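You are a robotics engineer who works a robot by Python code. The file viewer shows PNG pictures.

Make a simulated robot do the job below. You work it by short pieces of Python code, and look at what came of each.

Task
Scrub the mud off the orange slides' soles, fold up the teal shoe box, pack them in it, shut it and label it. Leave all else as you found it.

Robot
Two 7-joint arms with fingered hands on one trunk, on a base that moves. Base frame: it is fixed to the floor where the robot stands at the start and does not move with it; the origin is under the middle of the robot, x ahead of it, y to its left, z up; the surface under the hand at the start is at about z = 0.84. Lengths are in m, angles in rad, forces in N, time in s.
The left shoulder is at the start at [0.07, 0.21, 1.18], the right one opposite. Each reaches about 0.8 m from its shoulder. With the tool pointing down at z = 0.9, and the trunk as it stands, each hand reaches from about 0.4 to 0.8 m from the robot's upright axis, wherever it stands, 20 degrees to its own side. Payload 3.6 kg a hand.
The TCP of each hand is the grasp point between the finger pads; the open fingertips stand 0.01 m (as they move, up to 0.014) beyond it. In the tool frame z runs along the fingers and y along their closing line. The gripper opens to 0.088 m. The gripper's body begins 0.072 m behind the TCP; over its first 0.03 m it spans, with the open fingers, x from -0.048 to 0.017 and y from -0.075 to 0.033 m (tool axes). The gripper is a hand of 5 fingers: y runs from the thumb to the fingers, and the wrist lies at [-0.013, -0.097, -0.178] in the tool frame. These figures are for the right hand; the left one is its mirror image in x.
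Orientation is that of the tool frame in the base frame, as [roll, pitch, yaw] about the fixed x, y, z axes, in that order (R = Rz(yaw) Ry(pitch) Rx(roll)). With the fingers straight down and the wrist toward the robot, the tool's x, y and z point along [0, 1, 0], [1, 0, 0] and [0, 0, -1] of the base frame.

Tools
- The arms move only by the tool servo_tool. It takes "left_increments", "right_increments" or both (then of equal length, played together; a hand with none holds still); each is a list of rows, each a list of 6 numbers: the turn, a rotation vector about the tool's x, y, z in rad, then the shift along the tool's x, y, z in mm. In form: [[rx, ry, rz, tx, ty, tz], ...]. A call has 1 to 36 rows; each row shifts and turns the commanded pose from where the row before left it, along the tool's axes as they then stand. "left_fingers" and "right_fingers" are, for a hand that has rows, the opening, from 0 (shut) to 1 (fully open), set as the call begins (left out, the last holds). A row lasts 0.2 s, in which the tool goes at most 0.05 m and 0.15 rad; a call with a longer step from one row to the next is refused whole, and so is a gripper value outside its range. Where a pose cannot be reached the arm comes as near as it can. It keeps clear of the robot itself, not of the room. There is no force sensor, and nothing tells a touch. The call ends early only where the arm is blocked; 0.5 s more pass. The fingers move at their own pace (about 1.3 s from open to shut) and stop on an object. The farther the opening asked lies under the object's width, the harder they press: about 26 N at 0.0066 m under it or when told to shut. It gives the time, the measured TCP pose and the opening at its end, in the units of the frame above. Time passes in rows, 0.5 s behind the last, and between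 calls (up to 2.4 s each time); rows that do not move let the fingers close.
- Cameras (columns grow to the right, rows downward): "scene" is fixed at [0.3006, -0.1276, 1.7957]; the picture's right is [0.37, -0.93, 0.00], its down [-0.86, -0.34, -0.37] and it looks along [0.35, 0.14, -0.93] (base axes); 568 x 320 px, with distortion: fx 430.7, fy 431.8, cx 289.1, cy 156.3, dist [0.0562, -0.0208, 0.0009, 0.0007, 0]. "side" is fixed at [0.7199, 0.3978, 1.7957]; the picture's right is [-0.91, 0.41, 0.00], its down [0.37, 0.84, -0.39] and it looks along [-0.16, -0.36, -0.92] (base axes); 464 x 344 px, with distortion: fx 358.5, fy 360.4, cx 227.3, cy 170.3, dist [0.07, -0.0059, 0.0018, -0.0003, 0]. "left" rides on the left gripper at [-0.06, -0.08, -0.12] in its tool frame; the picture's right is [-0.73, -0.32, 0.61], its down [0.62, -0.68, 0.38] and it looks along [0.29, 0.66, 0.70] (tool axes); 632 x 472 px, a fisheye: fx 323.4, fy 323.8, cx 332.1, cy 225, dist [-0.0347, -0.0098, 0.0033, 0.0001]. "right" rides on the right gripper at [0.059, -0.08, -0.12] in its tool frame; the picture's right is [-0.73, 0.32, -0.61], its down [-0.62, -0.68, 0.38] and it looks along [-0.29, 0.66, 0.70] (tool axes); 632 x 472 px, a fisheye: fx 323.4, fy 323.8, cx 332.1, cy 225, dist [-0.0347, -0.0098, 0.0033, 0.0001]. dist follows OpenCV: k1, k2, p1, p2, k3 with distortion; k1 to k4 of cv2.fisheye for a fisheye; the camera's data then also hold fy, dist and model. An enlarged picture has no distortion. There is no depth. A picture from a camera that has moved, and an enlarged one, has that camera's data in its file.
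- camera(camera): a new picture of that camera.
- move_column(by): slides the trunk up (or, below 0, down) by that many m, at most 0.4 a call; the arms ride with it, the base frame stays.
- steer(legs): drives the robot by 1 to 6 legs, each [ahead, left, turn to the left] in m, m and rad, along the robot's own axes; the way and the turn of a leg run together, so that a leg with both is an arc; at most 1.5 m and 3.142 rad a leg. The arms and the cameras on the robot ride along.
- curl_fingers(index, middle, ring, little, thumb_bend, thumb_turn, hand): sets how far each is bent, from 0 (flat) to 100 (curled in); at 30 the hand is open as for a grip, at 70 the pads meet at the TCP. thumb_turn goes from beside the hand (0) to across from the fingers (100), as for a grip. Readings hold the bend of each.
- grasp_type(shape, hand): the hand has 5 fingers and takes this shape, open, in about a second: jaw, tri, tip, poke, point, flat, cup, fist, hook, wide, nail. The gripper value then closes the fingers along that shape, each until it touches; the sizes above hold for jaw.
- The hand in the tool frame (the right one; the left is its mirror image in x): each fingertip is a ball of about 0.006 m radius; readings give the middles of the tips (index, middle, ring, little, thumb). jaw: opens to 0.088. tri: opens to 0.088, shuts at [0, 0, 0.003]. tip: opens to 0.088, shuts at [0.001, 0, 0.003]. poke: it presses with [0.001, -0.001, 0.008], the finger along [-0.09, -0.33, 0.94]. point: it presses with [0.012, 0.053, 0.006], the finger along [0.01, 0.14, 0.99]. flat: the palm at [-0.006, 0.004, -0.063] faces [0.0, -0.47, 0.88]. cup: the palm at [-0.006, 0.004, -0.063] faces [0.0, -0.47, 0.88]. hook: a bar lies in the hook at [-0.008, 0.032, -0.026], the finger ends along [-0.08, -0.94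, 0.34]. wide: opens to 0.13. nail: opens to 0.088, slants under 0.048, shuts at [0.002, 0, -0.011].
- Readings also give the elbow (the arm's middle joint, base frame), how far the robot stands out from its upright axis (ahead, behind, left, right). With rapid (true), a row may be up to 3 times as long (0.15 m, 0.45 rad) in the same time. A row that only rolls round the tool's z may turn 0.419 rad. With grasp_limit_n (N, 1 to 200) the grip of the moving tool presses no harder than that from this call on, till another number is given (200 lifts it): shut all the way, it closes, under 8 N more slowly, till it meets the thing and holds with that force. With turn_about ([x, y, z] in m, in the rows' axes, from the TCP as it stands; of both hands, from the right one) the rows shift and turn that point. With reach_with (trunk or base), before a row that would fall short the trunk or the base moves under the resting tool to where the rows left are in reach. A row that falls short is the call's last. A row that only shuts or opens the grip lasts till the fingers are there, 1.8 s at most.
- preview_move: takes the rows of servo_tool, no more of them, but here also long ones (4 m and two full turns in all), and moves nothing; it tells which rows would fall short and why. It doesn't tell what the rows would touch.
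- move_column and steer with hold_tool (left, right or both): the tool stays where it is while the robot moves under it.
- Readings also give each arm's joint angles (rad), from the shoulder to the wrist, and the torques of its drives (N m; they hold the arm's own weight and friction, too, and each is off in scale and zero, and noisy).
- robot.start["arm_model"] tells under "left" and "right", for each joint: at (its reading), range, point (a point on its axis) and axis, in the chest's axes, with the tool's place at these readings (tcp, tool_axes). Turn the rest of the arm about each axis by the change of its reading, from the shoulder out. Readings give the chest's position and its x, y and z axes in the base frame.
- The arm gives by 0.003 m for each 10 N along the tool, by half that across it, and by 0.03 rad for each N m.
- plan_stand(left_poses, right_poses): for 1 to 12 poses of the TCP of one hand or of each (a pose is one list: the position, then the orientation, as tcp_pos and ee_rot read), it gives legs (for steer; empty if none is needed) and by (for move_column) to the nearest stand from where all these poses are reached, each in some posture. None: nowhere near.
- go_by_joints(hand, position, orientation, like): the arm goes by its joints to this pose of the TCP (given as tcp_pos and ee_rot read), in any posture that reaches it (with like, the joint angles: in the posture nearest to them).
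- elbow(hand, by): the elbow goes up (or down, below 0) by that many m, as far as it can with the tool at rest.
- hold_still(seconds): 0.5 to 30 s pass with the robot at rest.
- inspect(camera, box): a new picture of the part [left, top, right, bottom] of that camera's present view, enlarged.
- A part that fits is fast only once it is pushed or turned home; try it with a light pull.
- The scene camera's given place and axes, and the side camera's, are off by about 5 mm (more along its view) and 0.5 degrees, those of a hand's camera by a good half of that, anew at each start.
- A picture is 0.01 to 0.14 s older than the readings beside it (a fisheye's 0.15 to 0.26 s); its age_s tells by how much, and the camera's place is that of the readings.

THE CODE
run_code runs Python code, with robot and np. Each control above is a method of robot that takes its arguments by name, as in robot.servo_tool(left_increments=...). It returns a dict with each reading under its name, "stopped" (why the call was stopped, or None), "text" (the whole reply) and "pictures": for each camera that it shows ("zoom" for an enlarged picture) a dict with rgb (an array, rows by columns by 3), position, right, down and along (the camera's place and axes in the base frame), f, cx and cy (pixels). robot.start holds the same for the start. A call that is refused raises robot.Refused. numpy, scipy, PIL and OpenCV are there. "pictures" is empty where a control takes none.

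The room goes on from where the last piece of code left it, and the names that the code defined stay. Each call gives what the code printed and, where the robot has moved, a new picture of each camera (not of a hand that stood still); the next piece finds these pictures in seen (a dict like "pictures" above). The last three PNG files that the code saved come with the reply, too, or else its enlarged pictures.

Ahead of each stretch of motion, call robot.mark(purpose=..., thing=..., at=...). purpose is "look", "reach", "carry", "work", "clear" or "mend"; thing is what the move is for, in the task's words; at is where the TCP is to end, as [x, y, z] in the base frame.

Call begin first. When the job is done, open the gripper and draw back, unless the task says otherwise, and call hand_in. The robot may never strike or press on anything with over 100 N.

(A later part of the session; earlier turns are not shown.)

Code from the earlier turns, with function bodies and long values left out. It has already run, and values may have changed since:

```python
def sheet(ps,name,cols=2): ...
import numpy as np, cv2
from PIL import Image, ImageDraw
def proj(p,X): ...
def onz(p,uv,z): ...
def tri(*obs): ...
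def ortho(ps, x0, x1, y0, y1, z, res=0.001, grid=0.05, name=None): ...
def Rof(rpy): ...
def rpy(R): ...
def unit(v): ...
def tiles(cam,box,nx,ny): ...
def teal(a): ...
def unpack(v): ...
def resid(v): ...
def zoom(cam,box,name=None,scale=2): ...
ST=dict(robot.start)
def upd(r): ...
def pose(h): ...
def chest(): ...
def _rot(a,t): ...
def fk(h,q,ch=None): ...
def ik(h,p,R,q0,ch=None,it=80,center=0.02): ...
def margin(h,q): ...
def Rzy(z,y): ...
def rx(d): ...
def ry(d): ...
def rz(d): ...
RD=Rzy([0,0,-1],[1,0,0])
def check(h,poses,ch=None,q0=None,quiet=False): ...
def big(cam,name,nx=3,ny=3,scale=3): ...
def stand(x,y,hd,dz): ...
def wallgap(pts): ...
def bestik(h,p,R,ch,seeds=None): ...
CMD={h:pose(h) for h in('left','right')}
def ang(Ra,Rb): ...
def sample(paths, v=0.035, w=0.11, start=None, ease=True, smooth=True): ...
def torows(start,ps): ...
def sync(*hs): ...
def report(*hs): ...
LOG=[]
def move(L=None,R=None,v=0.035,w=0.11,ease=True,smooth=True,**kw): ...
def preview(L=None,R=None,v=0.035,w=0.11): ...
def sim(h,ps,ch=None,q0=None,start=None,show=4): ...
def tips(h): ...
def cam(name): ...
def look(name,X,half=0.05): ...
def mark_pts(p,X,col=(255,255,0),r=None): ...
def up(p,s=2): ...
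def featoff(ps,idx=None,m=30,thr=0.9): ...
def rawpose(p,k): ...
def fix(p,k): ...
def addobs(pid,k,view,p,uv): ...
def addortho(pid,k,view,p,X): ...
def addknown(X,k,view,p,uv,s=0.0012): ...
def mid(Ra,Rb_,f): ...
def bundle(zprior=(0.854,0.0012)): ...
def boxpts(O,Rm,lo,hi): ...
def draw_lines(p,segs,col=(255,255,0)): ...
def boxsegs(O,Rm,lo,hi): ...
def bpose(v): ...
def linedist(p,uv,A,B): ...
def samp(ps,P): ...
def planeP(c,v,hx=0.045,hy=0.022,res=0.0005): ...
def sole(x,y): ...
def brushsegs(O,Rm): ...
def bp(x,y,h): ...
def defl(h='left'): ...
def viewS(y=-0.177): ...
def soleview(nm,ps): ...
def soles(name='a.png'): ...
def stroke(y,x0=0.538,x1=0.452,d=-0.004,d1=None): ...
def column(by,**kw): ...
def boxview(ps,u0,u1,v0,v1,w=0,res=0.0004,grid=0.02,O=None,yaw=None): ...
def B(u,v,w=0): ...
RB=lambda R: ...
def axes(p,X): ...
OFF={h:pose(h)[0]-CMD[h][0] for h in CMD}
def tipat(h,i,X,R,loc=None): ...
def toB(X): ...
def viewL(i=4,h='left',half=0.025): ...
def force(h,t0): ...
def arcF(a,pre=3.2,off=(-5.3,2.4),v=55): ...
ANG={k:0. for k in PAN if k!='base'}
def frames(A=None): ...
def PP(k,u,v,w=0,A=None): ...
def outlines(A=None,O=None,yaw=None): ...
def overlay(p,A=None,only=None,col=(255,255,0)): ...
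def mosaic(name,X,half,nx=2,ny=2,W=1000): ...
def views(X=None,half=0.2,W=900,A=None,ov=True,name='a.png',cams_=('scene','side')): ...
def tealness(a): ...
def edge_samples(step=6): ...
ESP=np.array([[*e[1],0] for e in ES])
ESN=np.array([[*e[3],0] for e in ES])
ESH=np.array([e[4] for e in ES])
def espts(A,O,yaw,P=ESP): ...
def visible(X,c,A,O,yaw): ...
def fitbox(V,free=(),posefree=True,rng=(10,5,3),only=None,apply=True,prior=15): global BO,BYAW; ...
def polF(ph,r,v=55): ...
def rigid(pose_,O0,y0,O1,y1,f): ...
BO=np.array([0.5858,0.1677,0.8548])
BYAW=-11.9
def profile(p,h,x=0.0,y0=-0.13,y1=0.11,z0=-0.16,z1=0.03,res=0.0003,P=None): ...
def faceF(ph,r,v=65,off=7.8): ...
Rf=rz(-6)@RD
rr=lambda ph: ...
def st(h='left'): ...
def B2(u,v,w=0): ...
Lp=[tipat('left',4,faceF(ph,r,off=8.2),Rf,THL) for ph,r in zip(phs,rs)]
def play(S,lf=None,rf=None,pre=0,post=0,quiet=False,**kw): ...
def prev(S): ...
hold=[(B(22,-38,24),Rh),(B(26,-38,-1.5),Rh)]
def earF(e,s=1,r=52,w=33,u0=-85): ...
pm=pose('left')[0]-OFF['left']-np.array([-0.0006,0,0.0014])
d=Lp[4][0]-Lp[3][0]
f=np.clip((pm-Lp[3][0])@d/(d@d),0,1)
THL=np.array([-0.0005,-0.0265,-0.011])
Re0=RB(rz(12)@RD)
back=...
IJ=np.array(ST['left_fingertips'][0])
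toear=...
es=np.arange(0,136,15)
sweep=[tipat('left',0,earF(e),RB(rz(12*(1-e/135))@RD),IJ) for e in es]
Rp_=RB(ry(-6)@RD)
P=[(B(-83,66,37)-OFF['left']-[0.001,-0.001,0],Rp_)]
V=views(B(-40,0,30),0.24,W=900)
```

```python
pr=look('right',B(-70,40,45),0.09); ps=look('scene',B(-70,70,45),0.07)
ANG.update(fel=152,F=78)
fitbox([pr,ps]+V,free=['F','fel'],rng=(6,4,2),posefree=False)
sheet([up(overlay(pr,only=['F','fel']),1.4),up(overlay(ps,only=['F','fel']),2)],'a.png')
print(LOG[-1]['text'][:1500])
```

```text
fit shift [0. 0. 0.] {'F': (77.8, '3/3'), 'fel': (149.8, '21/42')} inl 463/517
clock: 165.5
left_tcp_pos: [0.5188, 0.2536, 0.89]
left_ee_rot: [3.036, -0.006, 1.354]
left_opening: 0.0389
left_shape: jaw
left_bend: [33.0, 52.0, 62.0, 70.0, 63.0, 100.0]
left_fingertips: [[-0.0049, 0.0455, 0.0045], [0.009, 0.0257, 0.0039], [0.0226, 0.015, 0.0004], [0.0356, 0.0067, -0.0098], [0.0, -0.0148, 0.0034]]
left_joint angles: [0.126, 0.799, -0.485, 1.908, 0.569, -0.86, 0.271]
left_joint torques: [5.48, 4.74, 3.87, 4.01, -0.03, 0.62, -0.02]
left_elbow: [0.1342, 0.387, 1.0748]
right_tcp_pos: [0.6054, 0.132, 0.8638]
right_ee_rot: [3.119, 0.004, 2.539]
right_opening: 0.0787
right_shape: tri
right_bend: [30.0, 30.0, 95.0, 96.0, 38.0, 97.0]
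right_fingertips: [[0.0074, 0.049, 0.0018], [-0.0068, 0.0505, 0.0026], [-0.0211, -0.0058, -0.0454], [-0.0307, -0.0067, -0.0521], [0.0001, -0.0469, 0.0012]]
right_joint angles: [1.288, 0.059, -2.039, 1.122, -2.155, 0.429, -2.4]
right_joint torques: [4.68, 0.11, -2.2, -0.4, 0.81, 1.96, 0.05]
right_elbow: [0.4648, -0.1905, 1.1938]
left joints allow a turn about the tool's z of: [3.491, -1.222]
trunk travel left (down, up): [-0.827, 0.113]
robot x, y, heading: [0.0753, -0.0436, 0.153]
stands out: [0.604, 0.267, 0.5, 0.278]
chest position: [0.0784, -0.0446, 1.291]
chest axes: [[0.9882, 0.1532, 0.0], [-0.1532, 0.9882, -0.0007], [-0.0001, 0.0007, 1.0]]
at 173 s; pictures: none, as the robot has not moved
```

```python
ANG.update(fel=149.8,F=78)
BO2=np.array([0.560,0.203,0.8548]); YW2=0.5
def B2(u,v,w=0): return BO2+rz(YW2)@np.array([u,v,w])/1000.
pL,RL=CMD['left']; Rend=rz(YW2-BYAW); pend=BO2+Rend@(pL-BO)
def dragL(f): return (pL+(pend-pL)*f+[0,0,0.001*np.sin(np.pi*f)],rz((YW2-BYAW)*f)@RL)
IR=np.array([0.007,0.049,0.002]); Rr35=rz(YW2+35)@RD
pR,RR=CMD['right']
Lw=[dragL(0),dragL(0.3),dragL(0.7),dragL(1)]
Rw=[(pR+[0,0,0.045],RR),(pR+[-0.02,-0.02,0.105],mid(RR,Rr35,0.3)),tipat('right',0,B2(-70,-135,112),mid(RR,Rr35,0.8),IR),tipat('right',0,B2(-128,-158,92),Rr35,IR)]
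S=sample({'left':Lw,'right':Rw},v=[0.025,0.03,0.03,0.025])
if prev(S):
    robot.mark(purpose='mend',thing='teal shoe box blank, drawn back to its place',at=[float(a) for a in pend])
    play(S,rf=1.0,post=1)
BOo,BYo=BO.copy(),BYAW; BO=BO2.copy(); BYAW=YW2
V=views(B(40,0,20),0.33,W=900); fitbox(V,free=['F','fer'],rng=(12,6,2.5)); sheet([overlay(p) for p in V],'a.png'); print(BO,BYAW)
```

```text
13 rows; every row is in reach
left tcp [0.4771 0.267  0.8902] off mm [ 2.6 -1.6 -1.3] rot [ 0.003  0.    -0.003] open 0.0302 q [-0.1   0.79 -0.34  2.08  0.32 -0.95  0.54] elbow [0.0894, 0.384, 1.0667] gap 0.12
right tcp [0.3977 0.0099 0.9492] off mm [ 0.6 -0.3  0.9] rot [-0.    -0.001  0.002] open 0.083 q [ 1.39  0.39 -2.09  2.35 -2.79  1.38 -1.37] elbow [0.4748, -0.2923, 1.2195] gap 0.22
fit shift [-1.18 -6.7   1.04] {'F': (79.9, '3/7'), 'fer': (-10.6, '9/12')} inl 49/92
[0.5588 0.1963 0.8548] 1.542289034473647
at 179 s; pictures: scene, right, left, side, a.png
```

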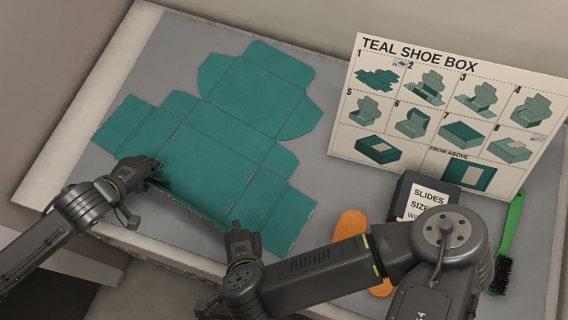

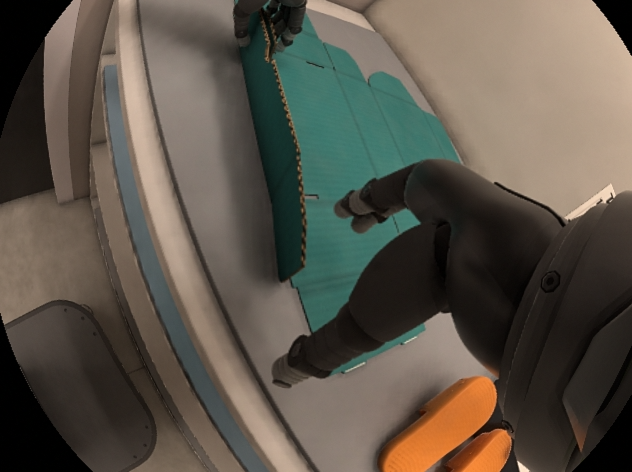

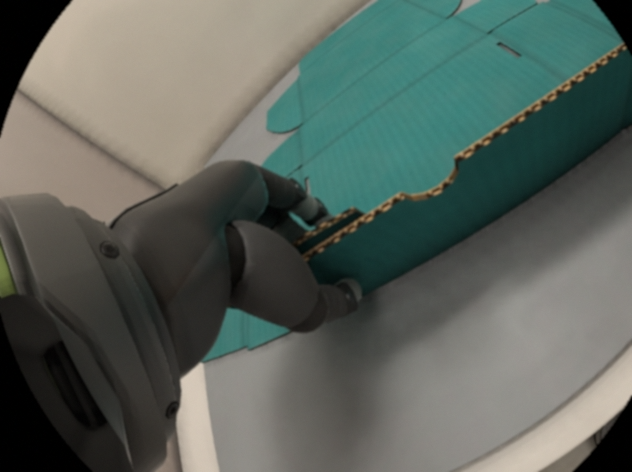

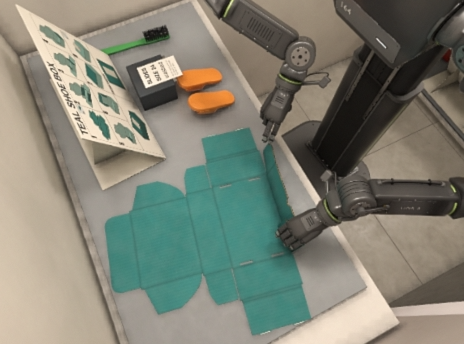

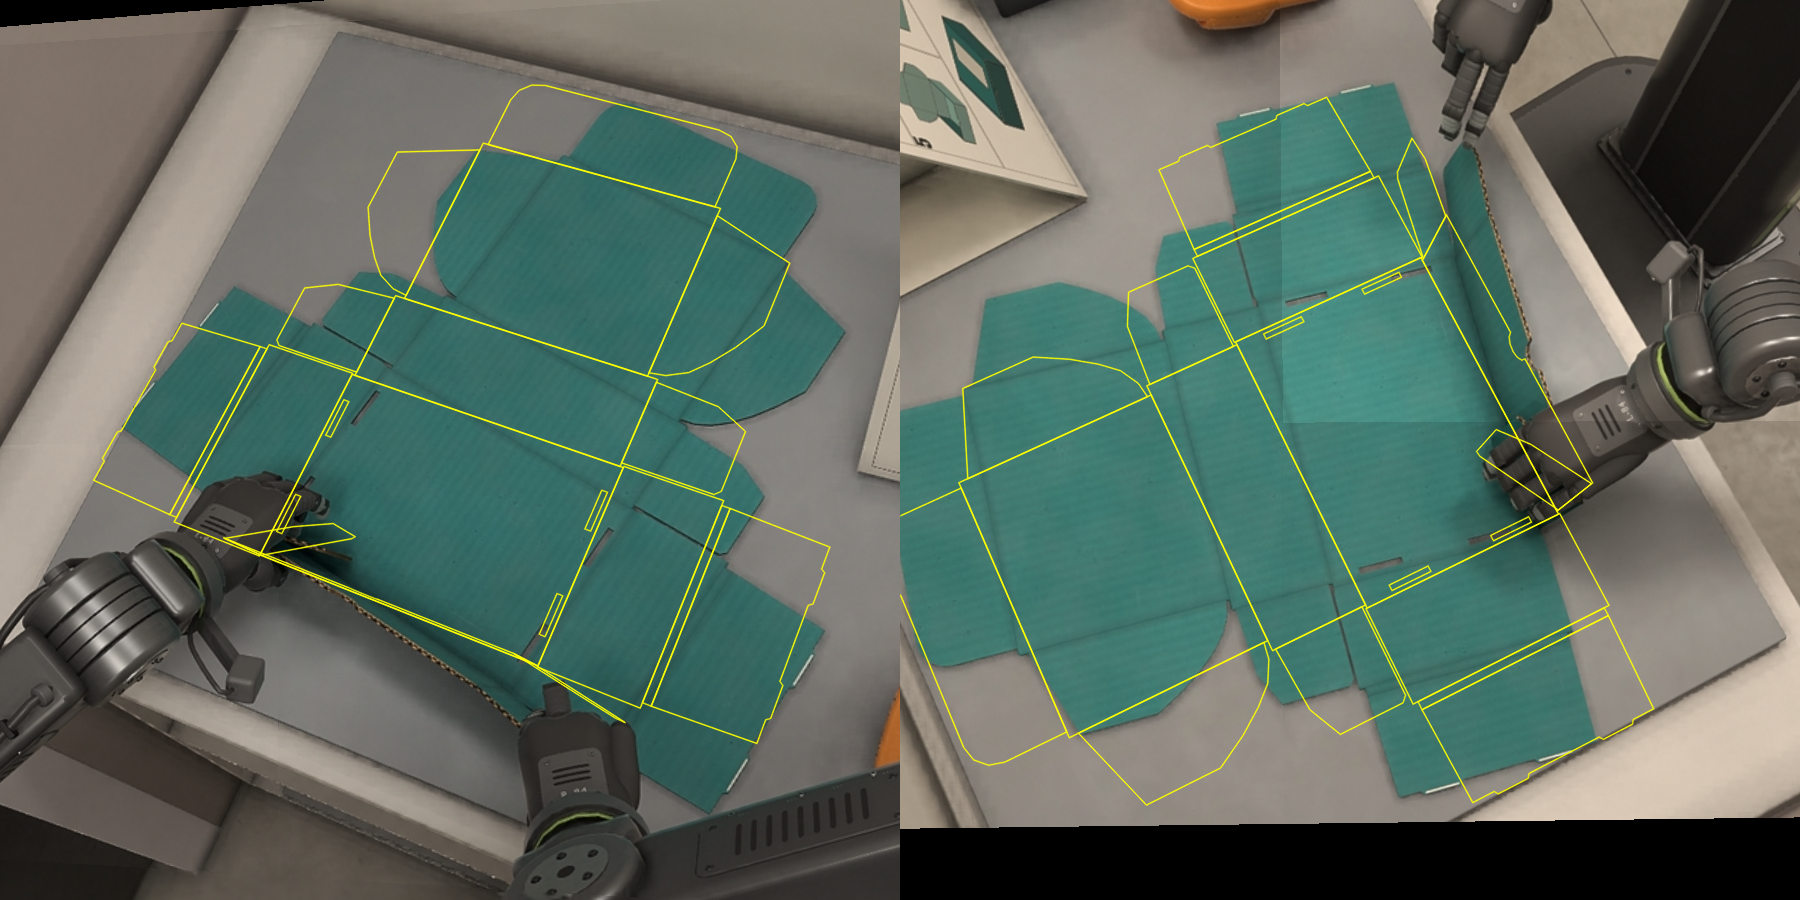

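```python
def refit(V,free=(),dx=(-20,-10,0,10,20),dyaw=(-6,-3,0,3,6)):
    # coarse search on the teal mask, then edge fit
    global BO,BYAW
    TI=[cv2.GaussianBlur(tealness(p['rgb']),(0,0),3) for p in V]; best=(-1e9,)
    for a in dx:
        for b in dx:
            for c in dyaw:
                O=BO+[a/1000,b/1000,0]; Xi=espts({},O,BYAW+c,ESP-ESN*5)[~ESH]; Xo=espts({},O,BYAW+c,ESP+ESN*5)[~ESH]; s=0
                for p,ti in zip(V,TI):
                    g=lambda X:cv2.remap(ti,*[proj(p,X)[None,:,k].astype(np.float32) for k in(0,1)],cv2.INTER_LINEAR)[0]
                    s+=(g(Xi)-g(Xo)).sum()
                if s>best[0]: best=(s,O,BYAW+c)
    BO,BYAW=best[1],best[2]; fitbox(V,free=free,rng=(9,5,2.5)); print(np.round(BO,4),round(BYAW,2))
BO=np.array([0.548,0.183,0.8548]); BYAW=-9; ANG.update(F=77,fer=-8,fel=160)
refit(V,free=['F','fer','fel']); sheet([overlay(p) for p in V],'a.png')
print(np.round(toB(tips('left')),1),ST['left_bend'],ST['left_fingertips'])
pr=look('right',B(-75,60,45),0.07); Image.fromarray(overlay(pr,only=['F','fel'])['rgb']).save('b.png')
```

```text
fit shift [-3.69 -4.05 -0.51] {'F': (77.4, '28/28'), 'fer': (-7.9, '27/28'), 'fel': (165.2, '4/4')} inl 709/745
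[0.5543 0.1889 0.8548] -9.51
[[-49.5  65.6  35.7]
 [-72.3  75.7  34.7]
 [-69.5  91.3  37.8]
 [-70.1 103.   49.5]
 [-95.6  63.1  33.4]] [40.0, 60.0, 54.0, 53.0, 66.0, 100.0] [[-0.0054, 0.039, 0.0038], [0.0084, 0.0183, 0.0026], [0.0233, 0.024, 0.0002], [0.035, 0.0266, -0.0113], [0.0, -0.0068, 0.0013]]
at 179 s; pictures: a.png, b.png
```

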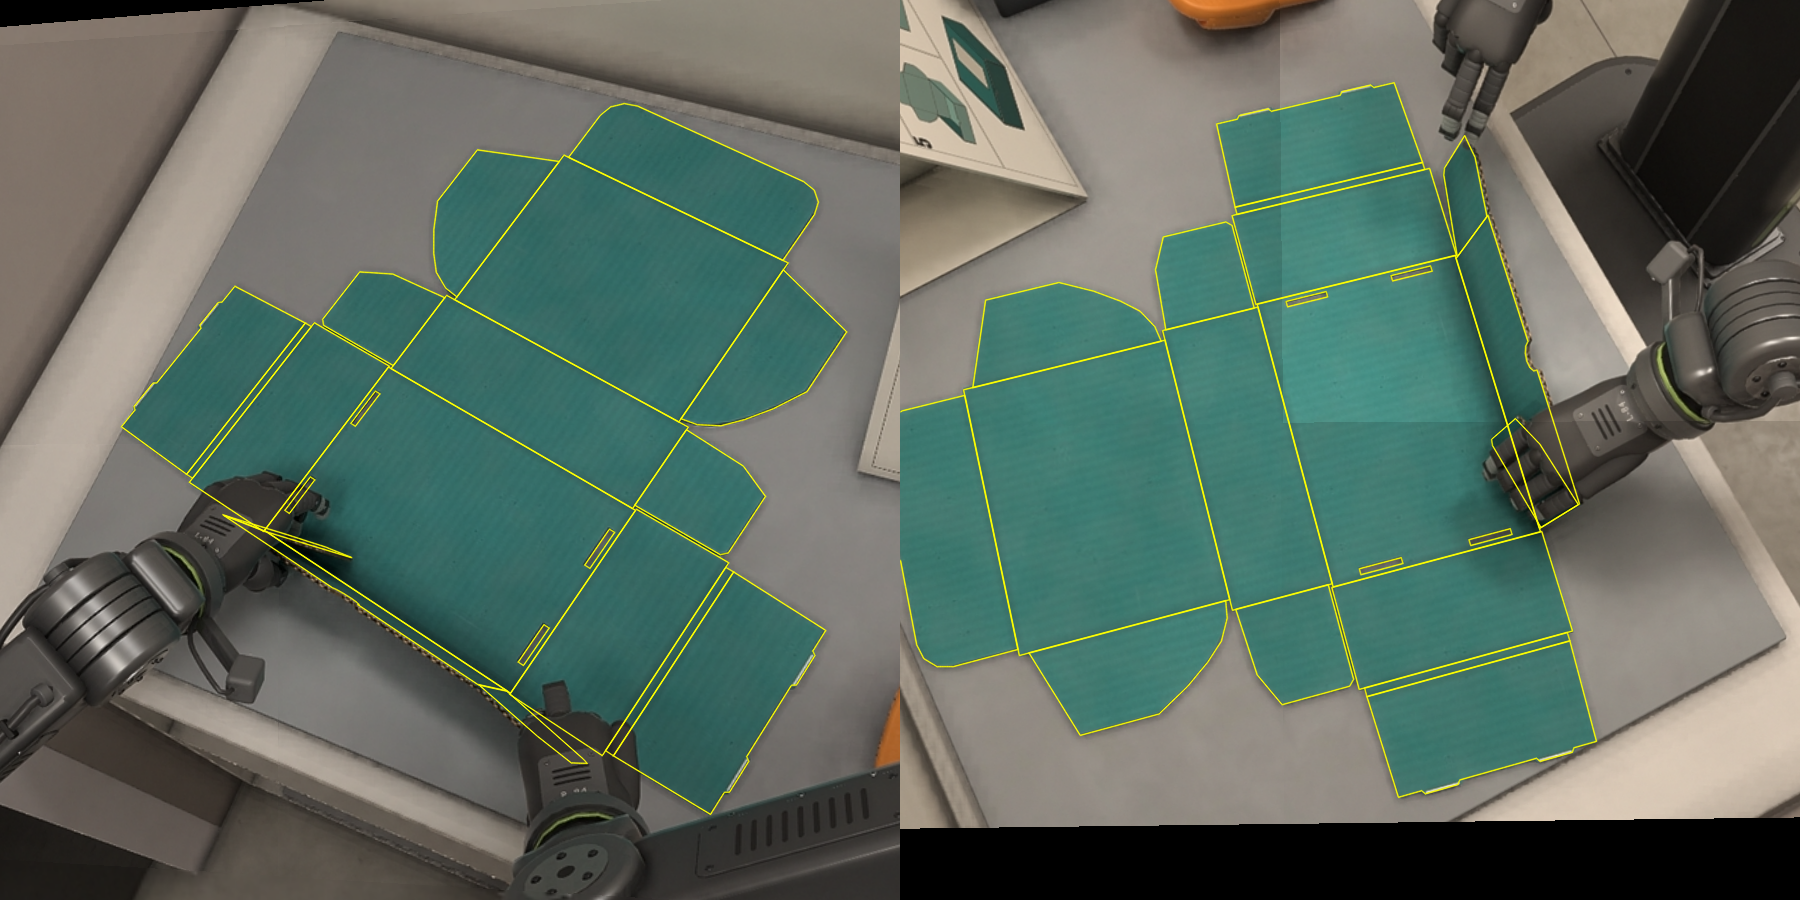

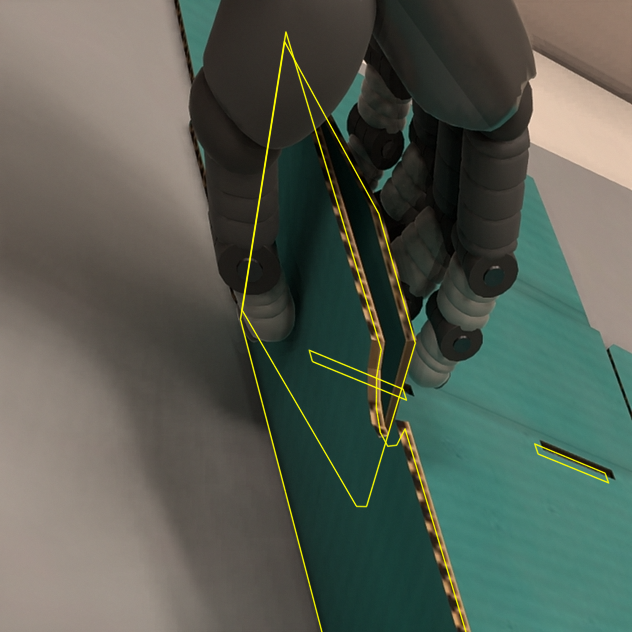

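```python
robot.mark(purpose='work',thing='front wall of the teal shoe box (hold it)',at=[float(a) for a in CMD['left'][0]])
play({'left':[CMD['left']]*3},lf=0.0,grasp_limit_n=26)
robot.mark(purpose='reach',thing='right front ear of the teal shoe box',at=[float(a) for a in CMD['right'][0]])
r=upd(robot.elbow(hand='right',by=-0.13)); report('right')
V=views(B(40,0,20),0.33,W=900); refit(V,free=['F','fer'],dx=(-10,0,10),dyaw=(0,3,6,9)); sheet([overlay(p) for p in V],'a.png')
print(np.round(toB(tips('left')),1),ST['left_bend'],ST['left_fingertips'])
```

```text
left tcp [0.4768 0.2672 0.8902] off mm [ 2.3 -1.4 -1.3] rot [ 0.003 -0.002 -0.003] open 0.0163 q [-0.11  0.79 -0.34  2.08  0.32 -0.95  0.54] elbow [0.0851, 0.382, 1.0668] gap 0.12
right tcp [0.3977 0.0099 0.949 ] off mm [ 0.6 -0.3  0.7] rot [-0.001 -0.     0.001] open 0.083 q [ 1.28  0.44 -2.    2.34 -2.81  1.41 -1.48] elbow [0.4657, -0.3062, 1.1983] gap 0.22
fit shift [-1.75 -2.13  0.66] {'F': (79.9, '0/0'), 'fer': (-7.9, '0/0')} inl 16/43
[0.5626 0.1768 0.8548] -8.85
[[-75.2  75.7  33.9]
 [-86.9  89.1  33.6]
 [-88.6 101.   37.2]
 [-86.7 114.2  48.4]
 [-92.8  74.1  36.1]] [55.0, 62.0, 64.0, 60.0, 72.0, 100.0] [[-0.0041, 0.0226, 0.0038], [0.0111, 0.0133, 0.0031], [0.0231, 0.0139, -0.0005], [0.0358, 0.0191, -0.0112], [-0.0028, 0.0053, -0.0002]]
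at 181 s; pictures: scene, left, side, a.png
```

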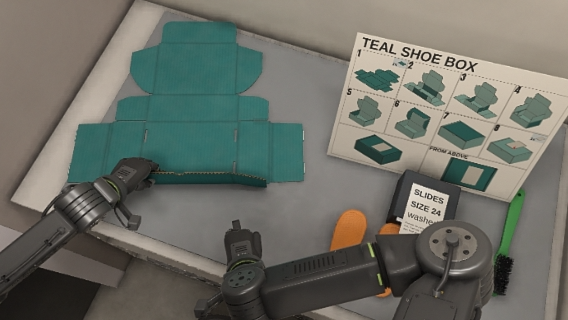

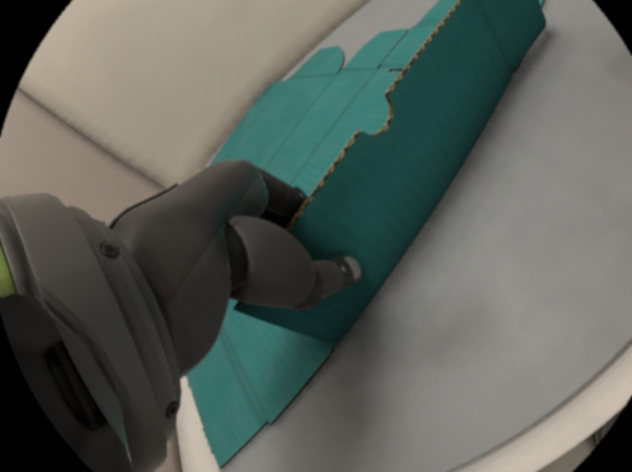

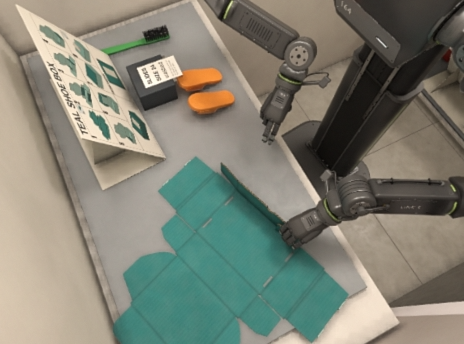

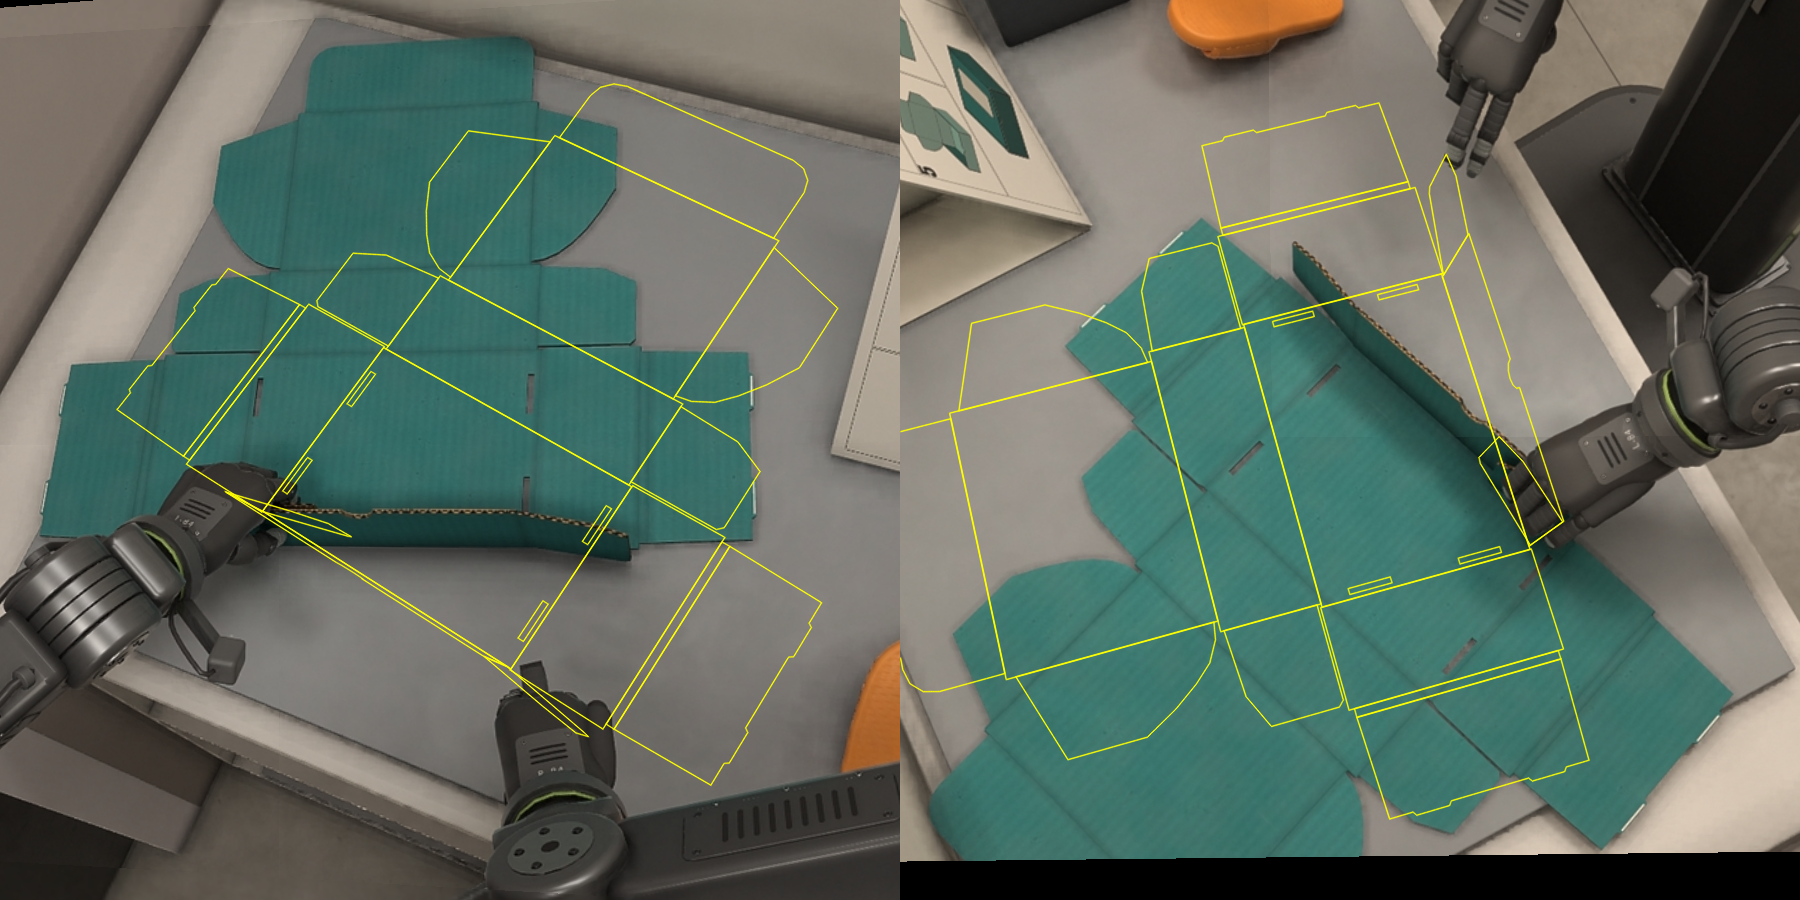

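```python
BYAW=21.; BO=np.array([0.485,0.267,0.8548])-rz(21)@np.array([-0.085,0.065,0]); ANG.update(F=80,fer=-8,fel=176)
V=views(B(100,0,20),0.36,W=900); refit(V,free=['F','fer','K','D','T'],dx=(-16,-8,0,8,16),dyaw=(-4,-2,0,2,4)); sheet([overlay(p) for p in V],'a.png')
print(np.round(toB(tips('left')),1))
sheet([up(look('scene',PP('T',379,-40),0.12),1.5),up(look('side',PP('T',379,-40),0.12),1.5)],'b.png')
```

```text
fit shift [-2.7  -2.27 -0.76] {'F': (89.1, '30/58'), 'fer': (-7.9, '37/63'), 'K': (0.8, '0/0'), 'D': (-1.0, '0/0'), 'T': (0.1, '69/69')} inl 671/777
[0.585  0.2345 0.8548] 22.24
[[-67.9  58.7  33.9]
 [-70.9  76.3  33.6]
 [-66.3  87.3  37.2]
 [-57.9  97.7  48.4]
 [-83.8  66.4  36.1]]
at 181 s; pictures: a.png, b.png
```

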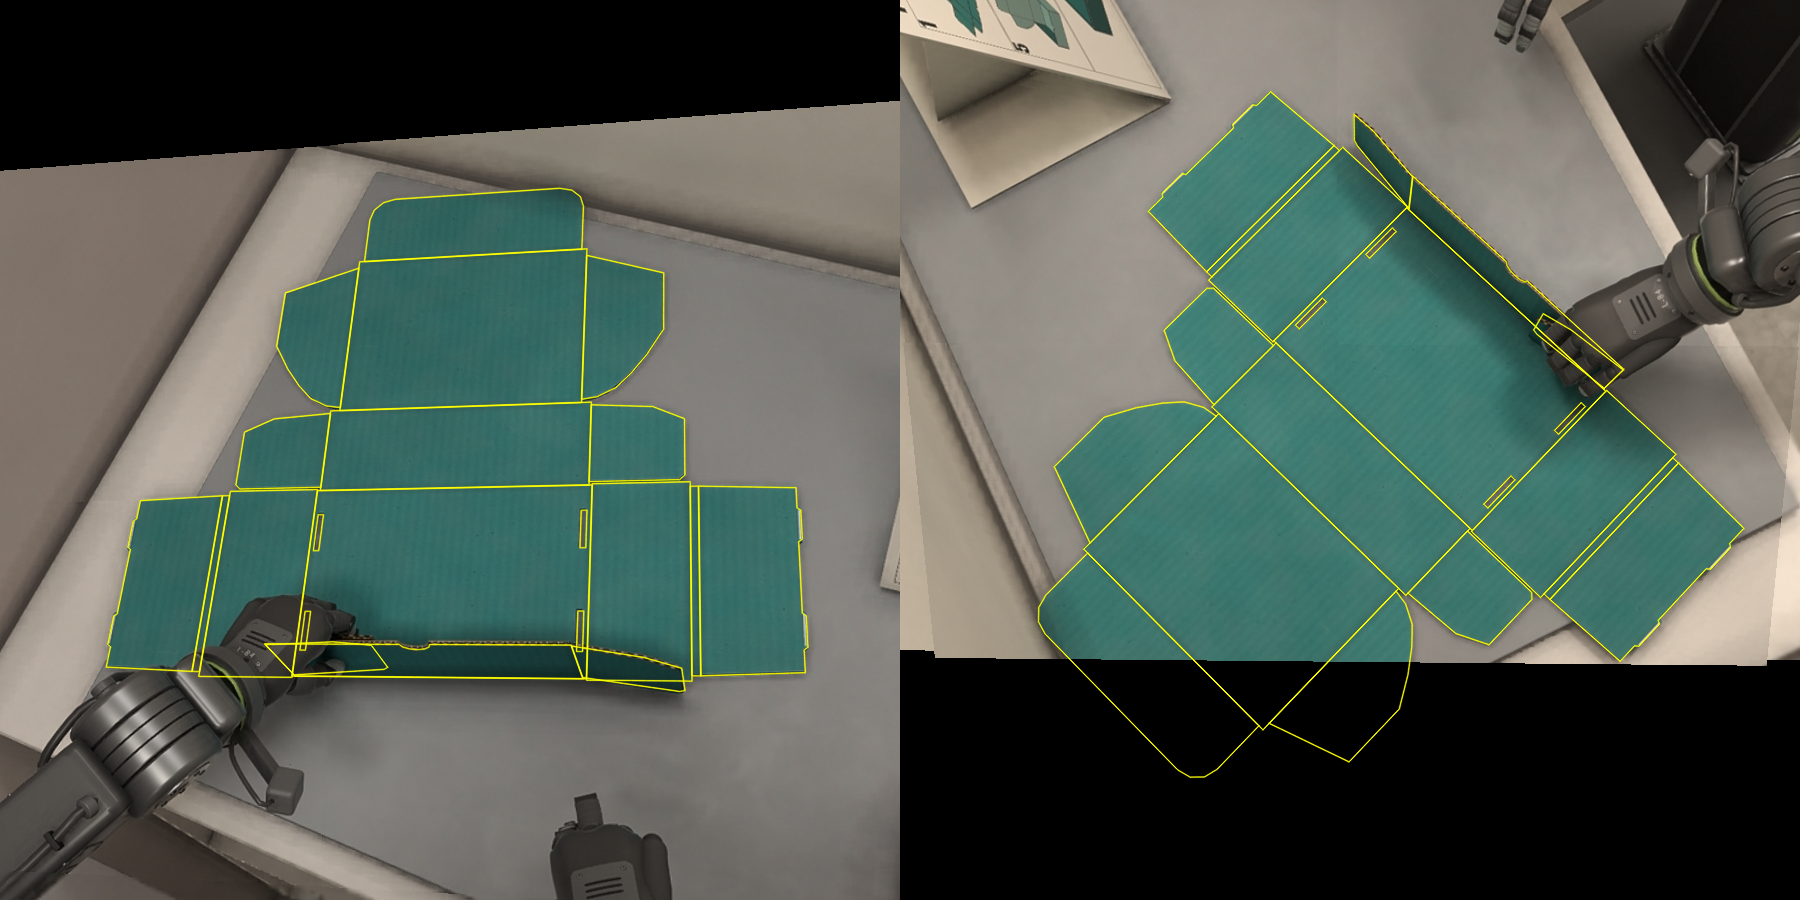

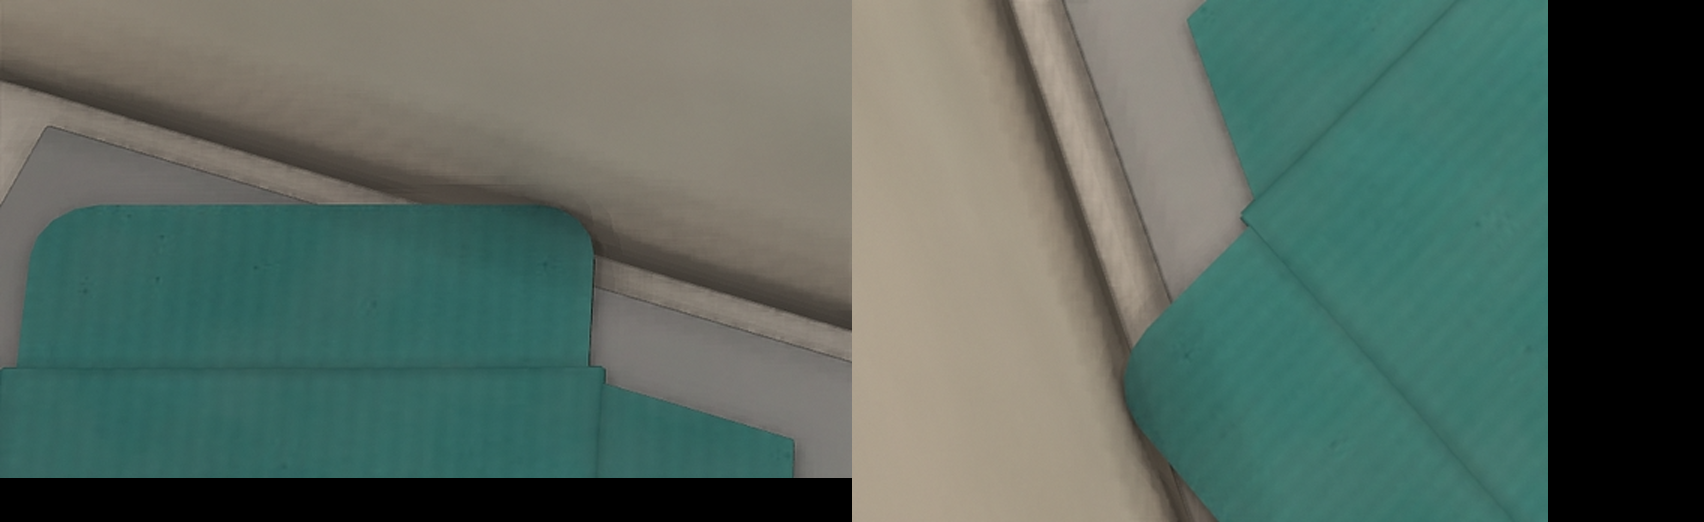

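```python
ANG.update(K=0,D=0,T=0)
IR=np.array(ST['right_fingertips'][0]); print(IR)
def Rrel(yaw=0,roll=0,lean=0): return RB(rx(roll)@ry(-lean)@rz(yaw)@RD)
es=np.arange(0,136,15)
toear=[tipat('right',0,B(-128,-163,75),Rrel(10),IR),tipat('right',0,B(-112,-163,42),Rrel(8),IR)]
sweep=[tipat('right',0,earF(e,-1,r=53,w=40,u0=-80),Rrel(8*(1-e/135),14*e/135),IR) for e in es]
pin=[(B(-81,-64,43)-OFF['right'],Rrel(0,15))]
print('wrist side',np.round(toB(pin[0][0]+pin[0][1]@np.array([0.059,-0.08,-0.12]))),np.round(toB(pose('left')[0]+pose('left')[1]@np.array([-0.06,-0.08,-0.12]))))
sim('right',toear+sweep+pin,show=3)
ok=prev(sample({'right':toear+sweep+pin}))
if ok:
    robot.mark(purpose='work',thing='right front ear of the teal shoe box',at=[float(a) for a in sweep[-1][0]])
    move(R=toear+sweep,v=[0.035,0.02]+[0.018]*len(es),post=1)
    ANG.update(fer=135)
    V=views(B(-20,0,30),0.26,W=900); refit(V,free=['F','fer'],dx=(-6,0,6),dyaw=(-4,-2,0,2)); sheet([overlay(p) for p in V],'a.png'); print(np.round(toB(tips('right')),1))
```

```text
[0.0074 0.049  0.0018]
wrist side [-161.  -37.  174.] [-195.   49.  146.]
   right [0.486 0.003 0.934] e 0.000 0.00 m 0.15 g 0.20 [ 1.45  0.46 -2.1   2.11 -2.71  1.1  -1.47]
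   right [0.554 0.039 0.895] e 0.000 0.00 m 0.21 g 0.16 [ 1.34  0.37 -2.02  1.74 -2.66  0.9  -1.53]
   right [0.536 0.129 0.895] e 0.000 0.00 m 0.22 g 0.15 [ 1.25  0.18 -1.93  1.57 -2.65  0.89 -1.38]
   right [0.534 0.145 0.897] e 0.000 0.00 m 0.23 g 0.16 [ 1.26  0.13 -1.94  1.53 -2.63  0.88 -1.36]
right worst err 0.000 0.00 margin 0.11 gap 0.15
10 rows; every row is in reach
right tcp [0.5378 0.1236 0.8963] off mm [-0.3  1.1  2. ] rot [-0.003  0.001 -0.009] open 0.0853 q [ 1.21  0.22 -1.86  1.6  -2.67  0.94 -1.44] elbow [0.4614, -0.2349, 1.1734] gap 0.16
fit shift [-0.58 -6.93 -0.73] {'F': (92.4, '2/5'), 'fer': (139.3, '3/5')} inl 21/40
[0.5904 0.2276 0.8548] 23.51
[[ -44.   -62.8   41.4]
 [ -41.   -82.9   36. ]
 [ -96.4 -105.5   80.5]
 [ -97.6 -116.4   84.7]
 [-139.7  -73.2   40.6]]
at 185 s; pictures: scene, right, side, a.png
```

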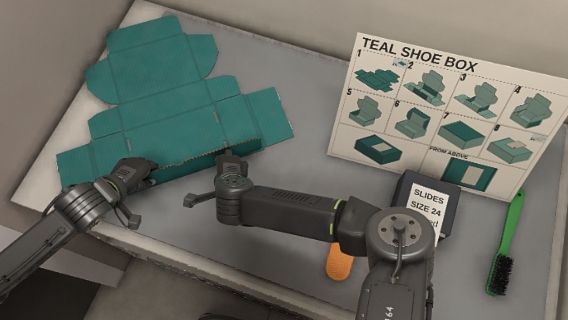

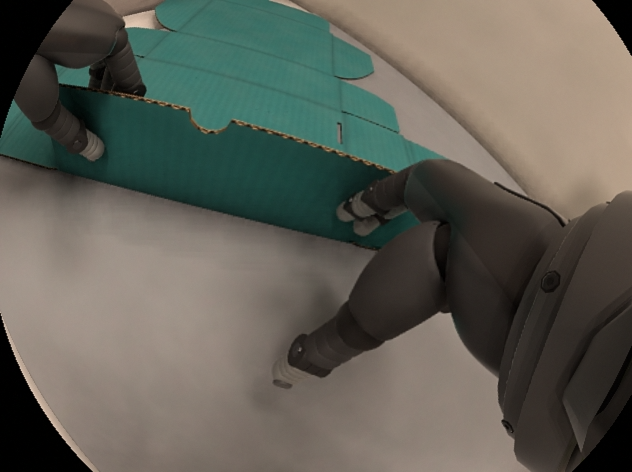

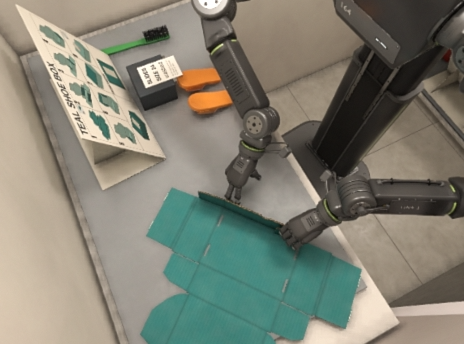

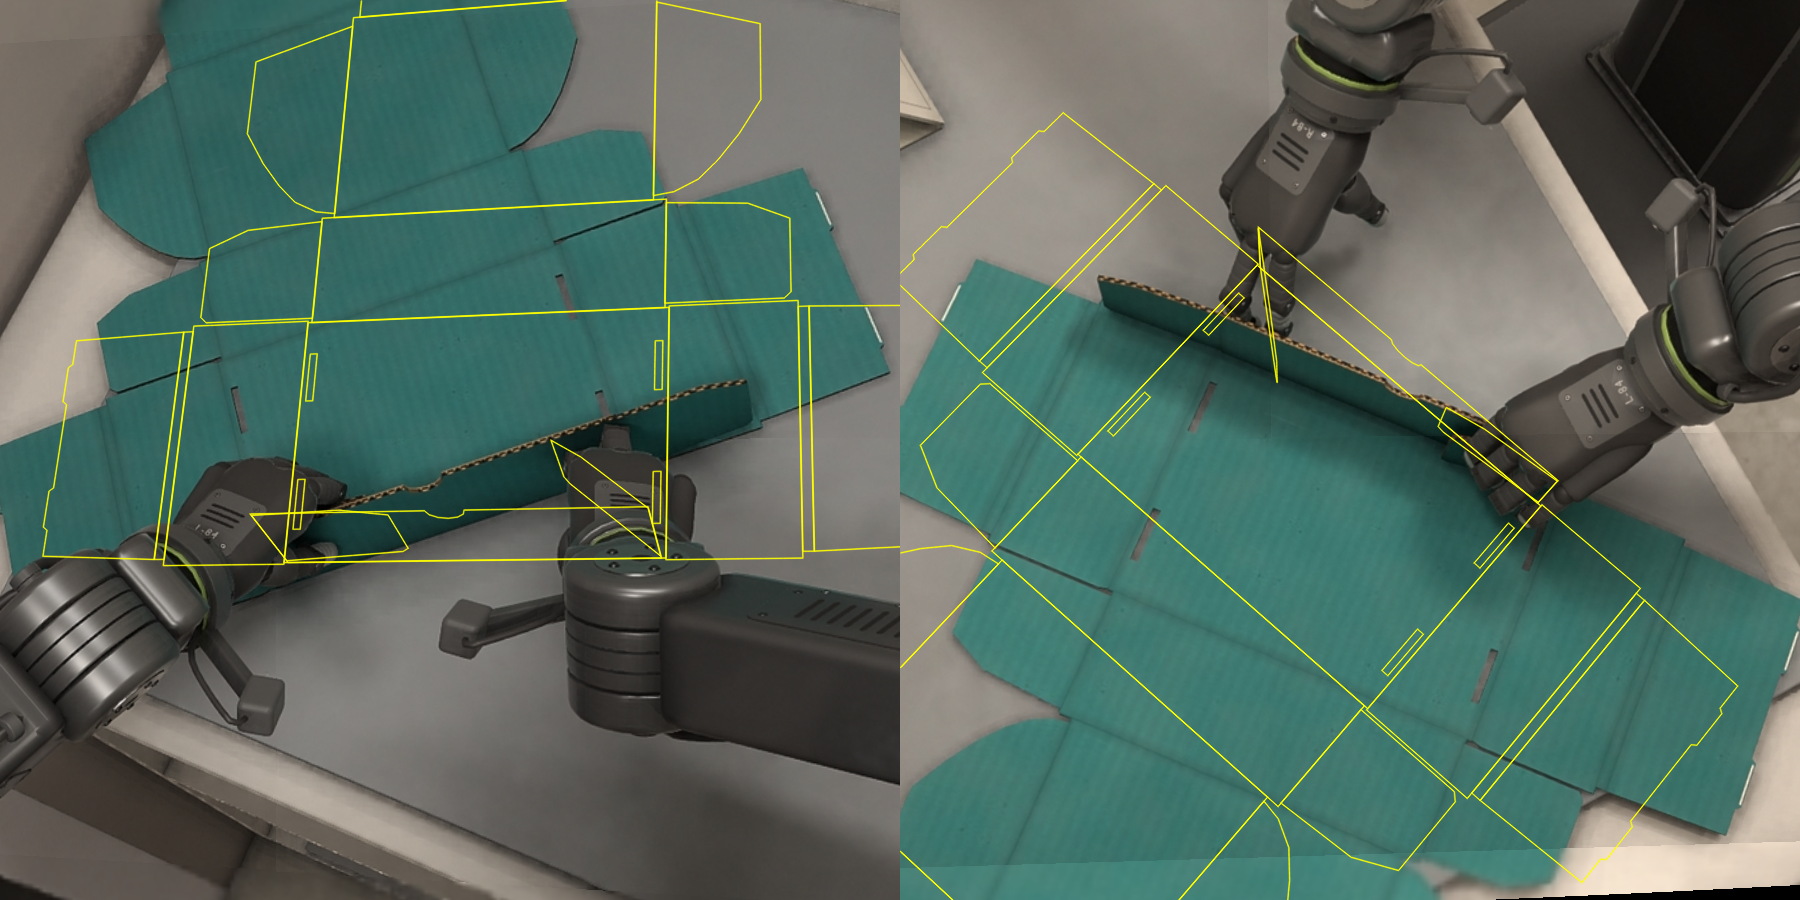

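```python
BYAW=41.; BO=tips('left')[4]*[1,1,0]+[0,0,0.8548]-rz(41)@np.array([-0.085,0.067,0]); ANG.update(F=89,fer=0,fel=176)
V=views(B(80,0,20),0.38,W=900); refit(V,free=['F','fer'],dx=(-16,-8,0,8,16),dyaw=(-4,-2,0,2,4)); sheet([overlay(p) for p in V],'a.png')
print(np.round(toB(tips('left')),1)); print(np.round(toB(tips('right')),1))
for k,P in outlines().items(): print(k,np.round(P[P[:,1].argmax()],3),np.round(P[P[:,0].argmax()],3))
sheet([up(look('scene',PP('dfl',280,168),0.15),1.8)],'b.png')
```

```text
fit shift [ 1.31 -1.24 -0.86] {'F': (90.6, '30/59'), 'fer': (3.4, '35/58')} inl 623/726
[0.5897 0.2677 0.8548] 42.14
[[-67.6  58.2  33.3]
 [-69.6  76.3  32.4]
 [-57.9  85.8  36.4]
 [-46.6  92.7  47.6]
 [-83.8  70.5  34.3]]
[[ -88.1  -75.6   41.4]
 [ -91.7  -95.6   36. ]
 [-151.4  -99.4   80.5]
 [-156.1 -109.4   84.7]
 [-182.1  -55.    40.6]]
base [0.573 0.405 0.855] [0.725 0.238 0.855]
F [0.458 0.297 0.929] [0.606 0.133 0.929]
K [0.63  0.454 0.855] [0.779 0.29  0.855]
D [0.751 0.552 0.855] [0.888 0.4   0.855]
T [0.799 0.585 0.855] [0.927 0.455 0.855]
fel [0.458 0.297 0.927] [0.511 0.245 0.912]
kel [0.567 0.497 0.855] [0.629 0.452 0.855]
dfl [0.684 0.58  0.855] [0.746 0.547 0.855]
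Ol [0.523 0.462 0.855] [0.574 0.406 0.855]
Sl [0.516 0.464 0.855] [0.52  0.459 0.855]
Il [0.465 0.516 0.855] [0.516 0.464 0.855]
fer [0.606 0.133 0.927] [0.659 0.081 0.912]
ker [0.777 0.288 0.855] [0.815 0.222 0.855]
dfr [0.883 0.395 0.855] [0.91  0.331 0.855]
Or [0.726 0.238 0.855] [0.777 0.182 0.855]
Sr [0.774 0.179 0.855] [0.778 0.174 0.855]
Ir [0.778 0.174 0.855] [0.825 0.118 0.855]
at 185 s; pictures: a.png
```

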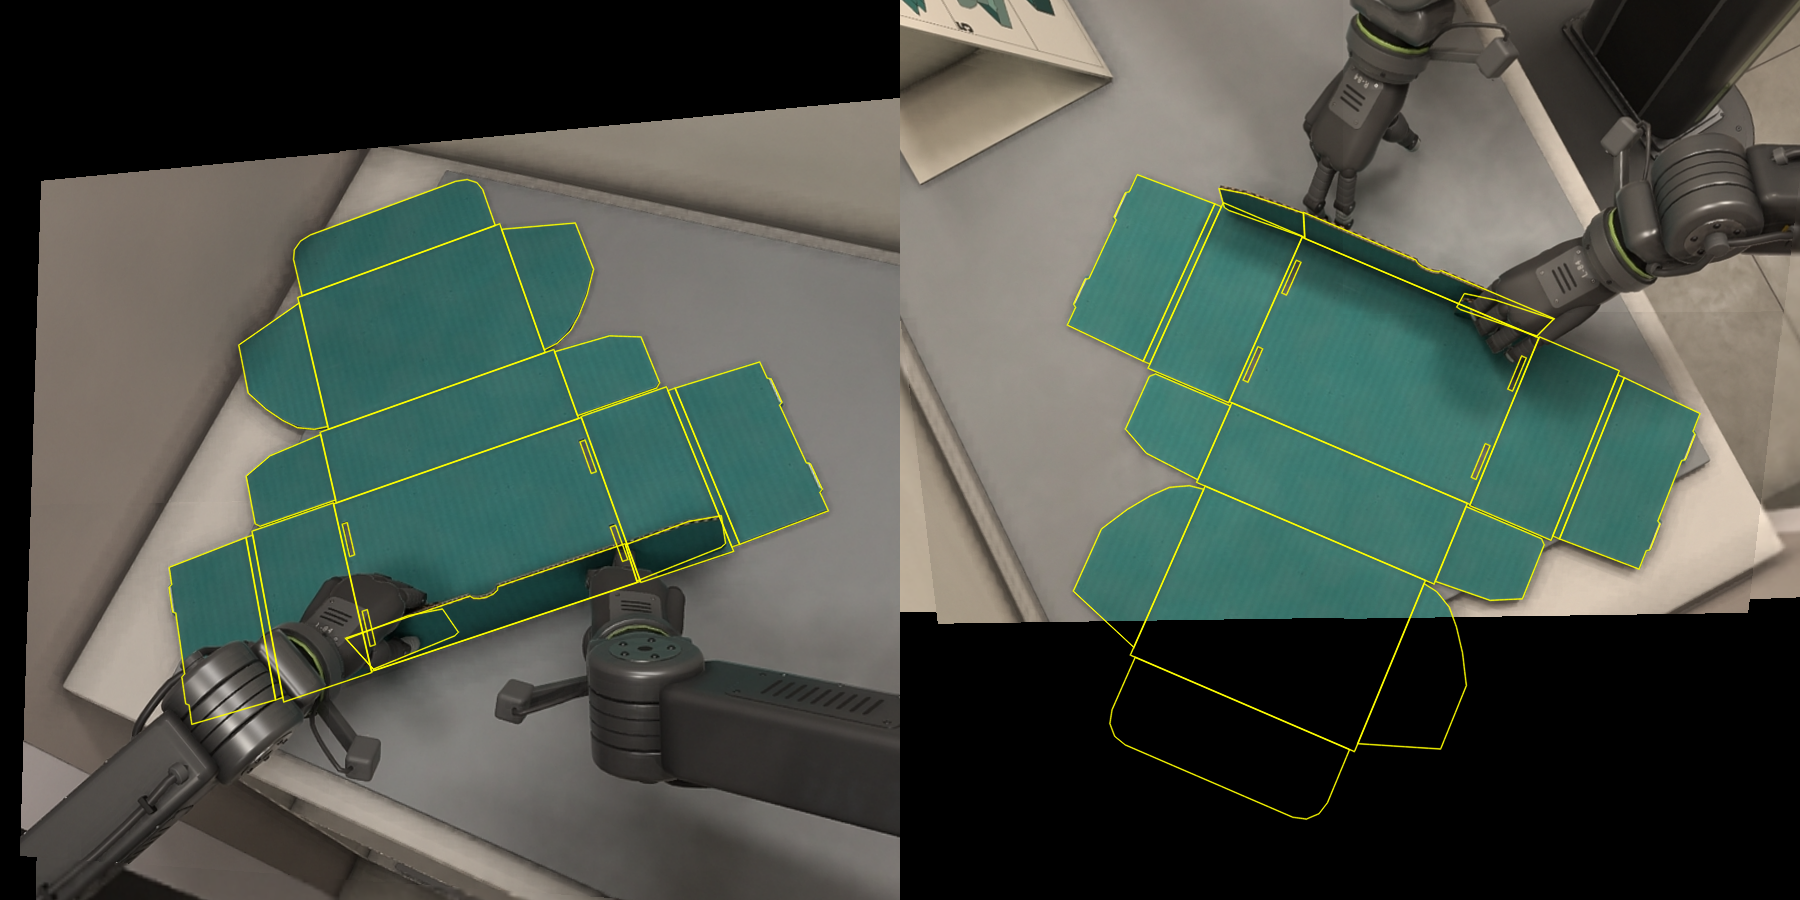

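```python
def rotabout(P,c,ax,deg):
    Rr=_rot(unit(ax),np.radians(deg)); return (c+Rr@(P[0]-c),Rr@P[1])
vdir=RB(np.eye(3))[:,1]
Ll=rotabout(CMD['left'],B(-79,0,-1.3),vdir,-8)
print(np.round(toB(Ll[0])-toB(CMD['left'][0]),1))
es=np.arange(0,121,15)
toear=[tipat('right',0,B(-110,-105,42),Rrel(-8,8),IR),tipat('right',0,B(-116,-163,40),Rrel(2),IR)]
sweep=[tipat('right',0,earF(e,-1,r=53,w=40,u0=-84),Rrel(2*(1-e/135),14*e/135),IR) for e in es]
Rw=toear+sweep; Lw=[rotabout(CMD['left'],B(-79,0,-1.3),vdir,-4)]+[Ll]*(len(Rw)-1)
S=sample({'left':Lw,'right':Rw},v=[0.03,0.03]+[0.014]*len(es))
if prev(S):
    robot.mark(purpose='mend',thing='right front ear of the teal shoe box',at=[float(a) for a in sweep[-1][0]])
    play(S,post=1)
    ANG.update(fer=120,F=82)
    V=views(B(20,0,30),0.3,W=900); refit(V,free=['F','fer'],dx=(-10,-5,0,5,10),dyaw=(-6,-3,0,3)); sheet([overlay(p) for p in V],'a.png'); print(np.round(toB(tips('right')),1))
```

```text
[-5.2  0.  -1.2]
16 rows; every row is in reach
left tcp [0.4727 0.2645 0.8888] off mm [ 2.1 -0.6 -1.5] rot [0.001 0.002 0.001] open 0.0092 q [-0.19  0.73 -0.32  2.12  0.08 -0.9   0.57] elbow [0.0633, 0.3621, 1.0556] gap 0.13
right tcp [0.5948 0.1394 0.8945] off mm [0.6 0.3 0.1] rot [-0.003 -0.003  0.007] open 0.0875 q [ 1.37  0.11 -2.03  1.26 -2.14  0.45 -2.06] elbow [0.4749, -0.2066, 1.2165] gap 0.16
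fit shift [ 1.1  -0.69 -0.76] {'F': (82.0, '28/54'), 'fer': (119.3, '10/28')} inl 580/673
[0.5908 0.262  0.8548] 41.38
[[ -29.   -84.8   38.8]
 [ -29.2  -99.9   34.6]
 [ -83.1 -125.    79.6]
 [ -83.7 -135.8   84.1]
 [-128.   -96.2   38.7]]
at 189 s; pictures: scene, right, left, side, a.png
```

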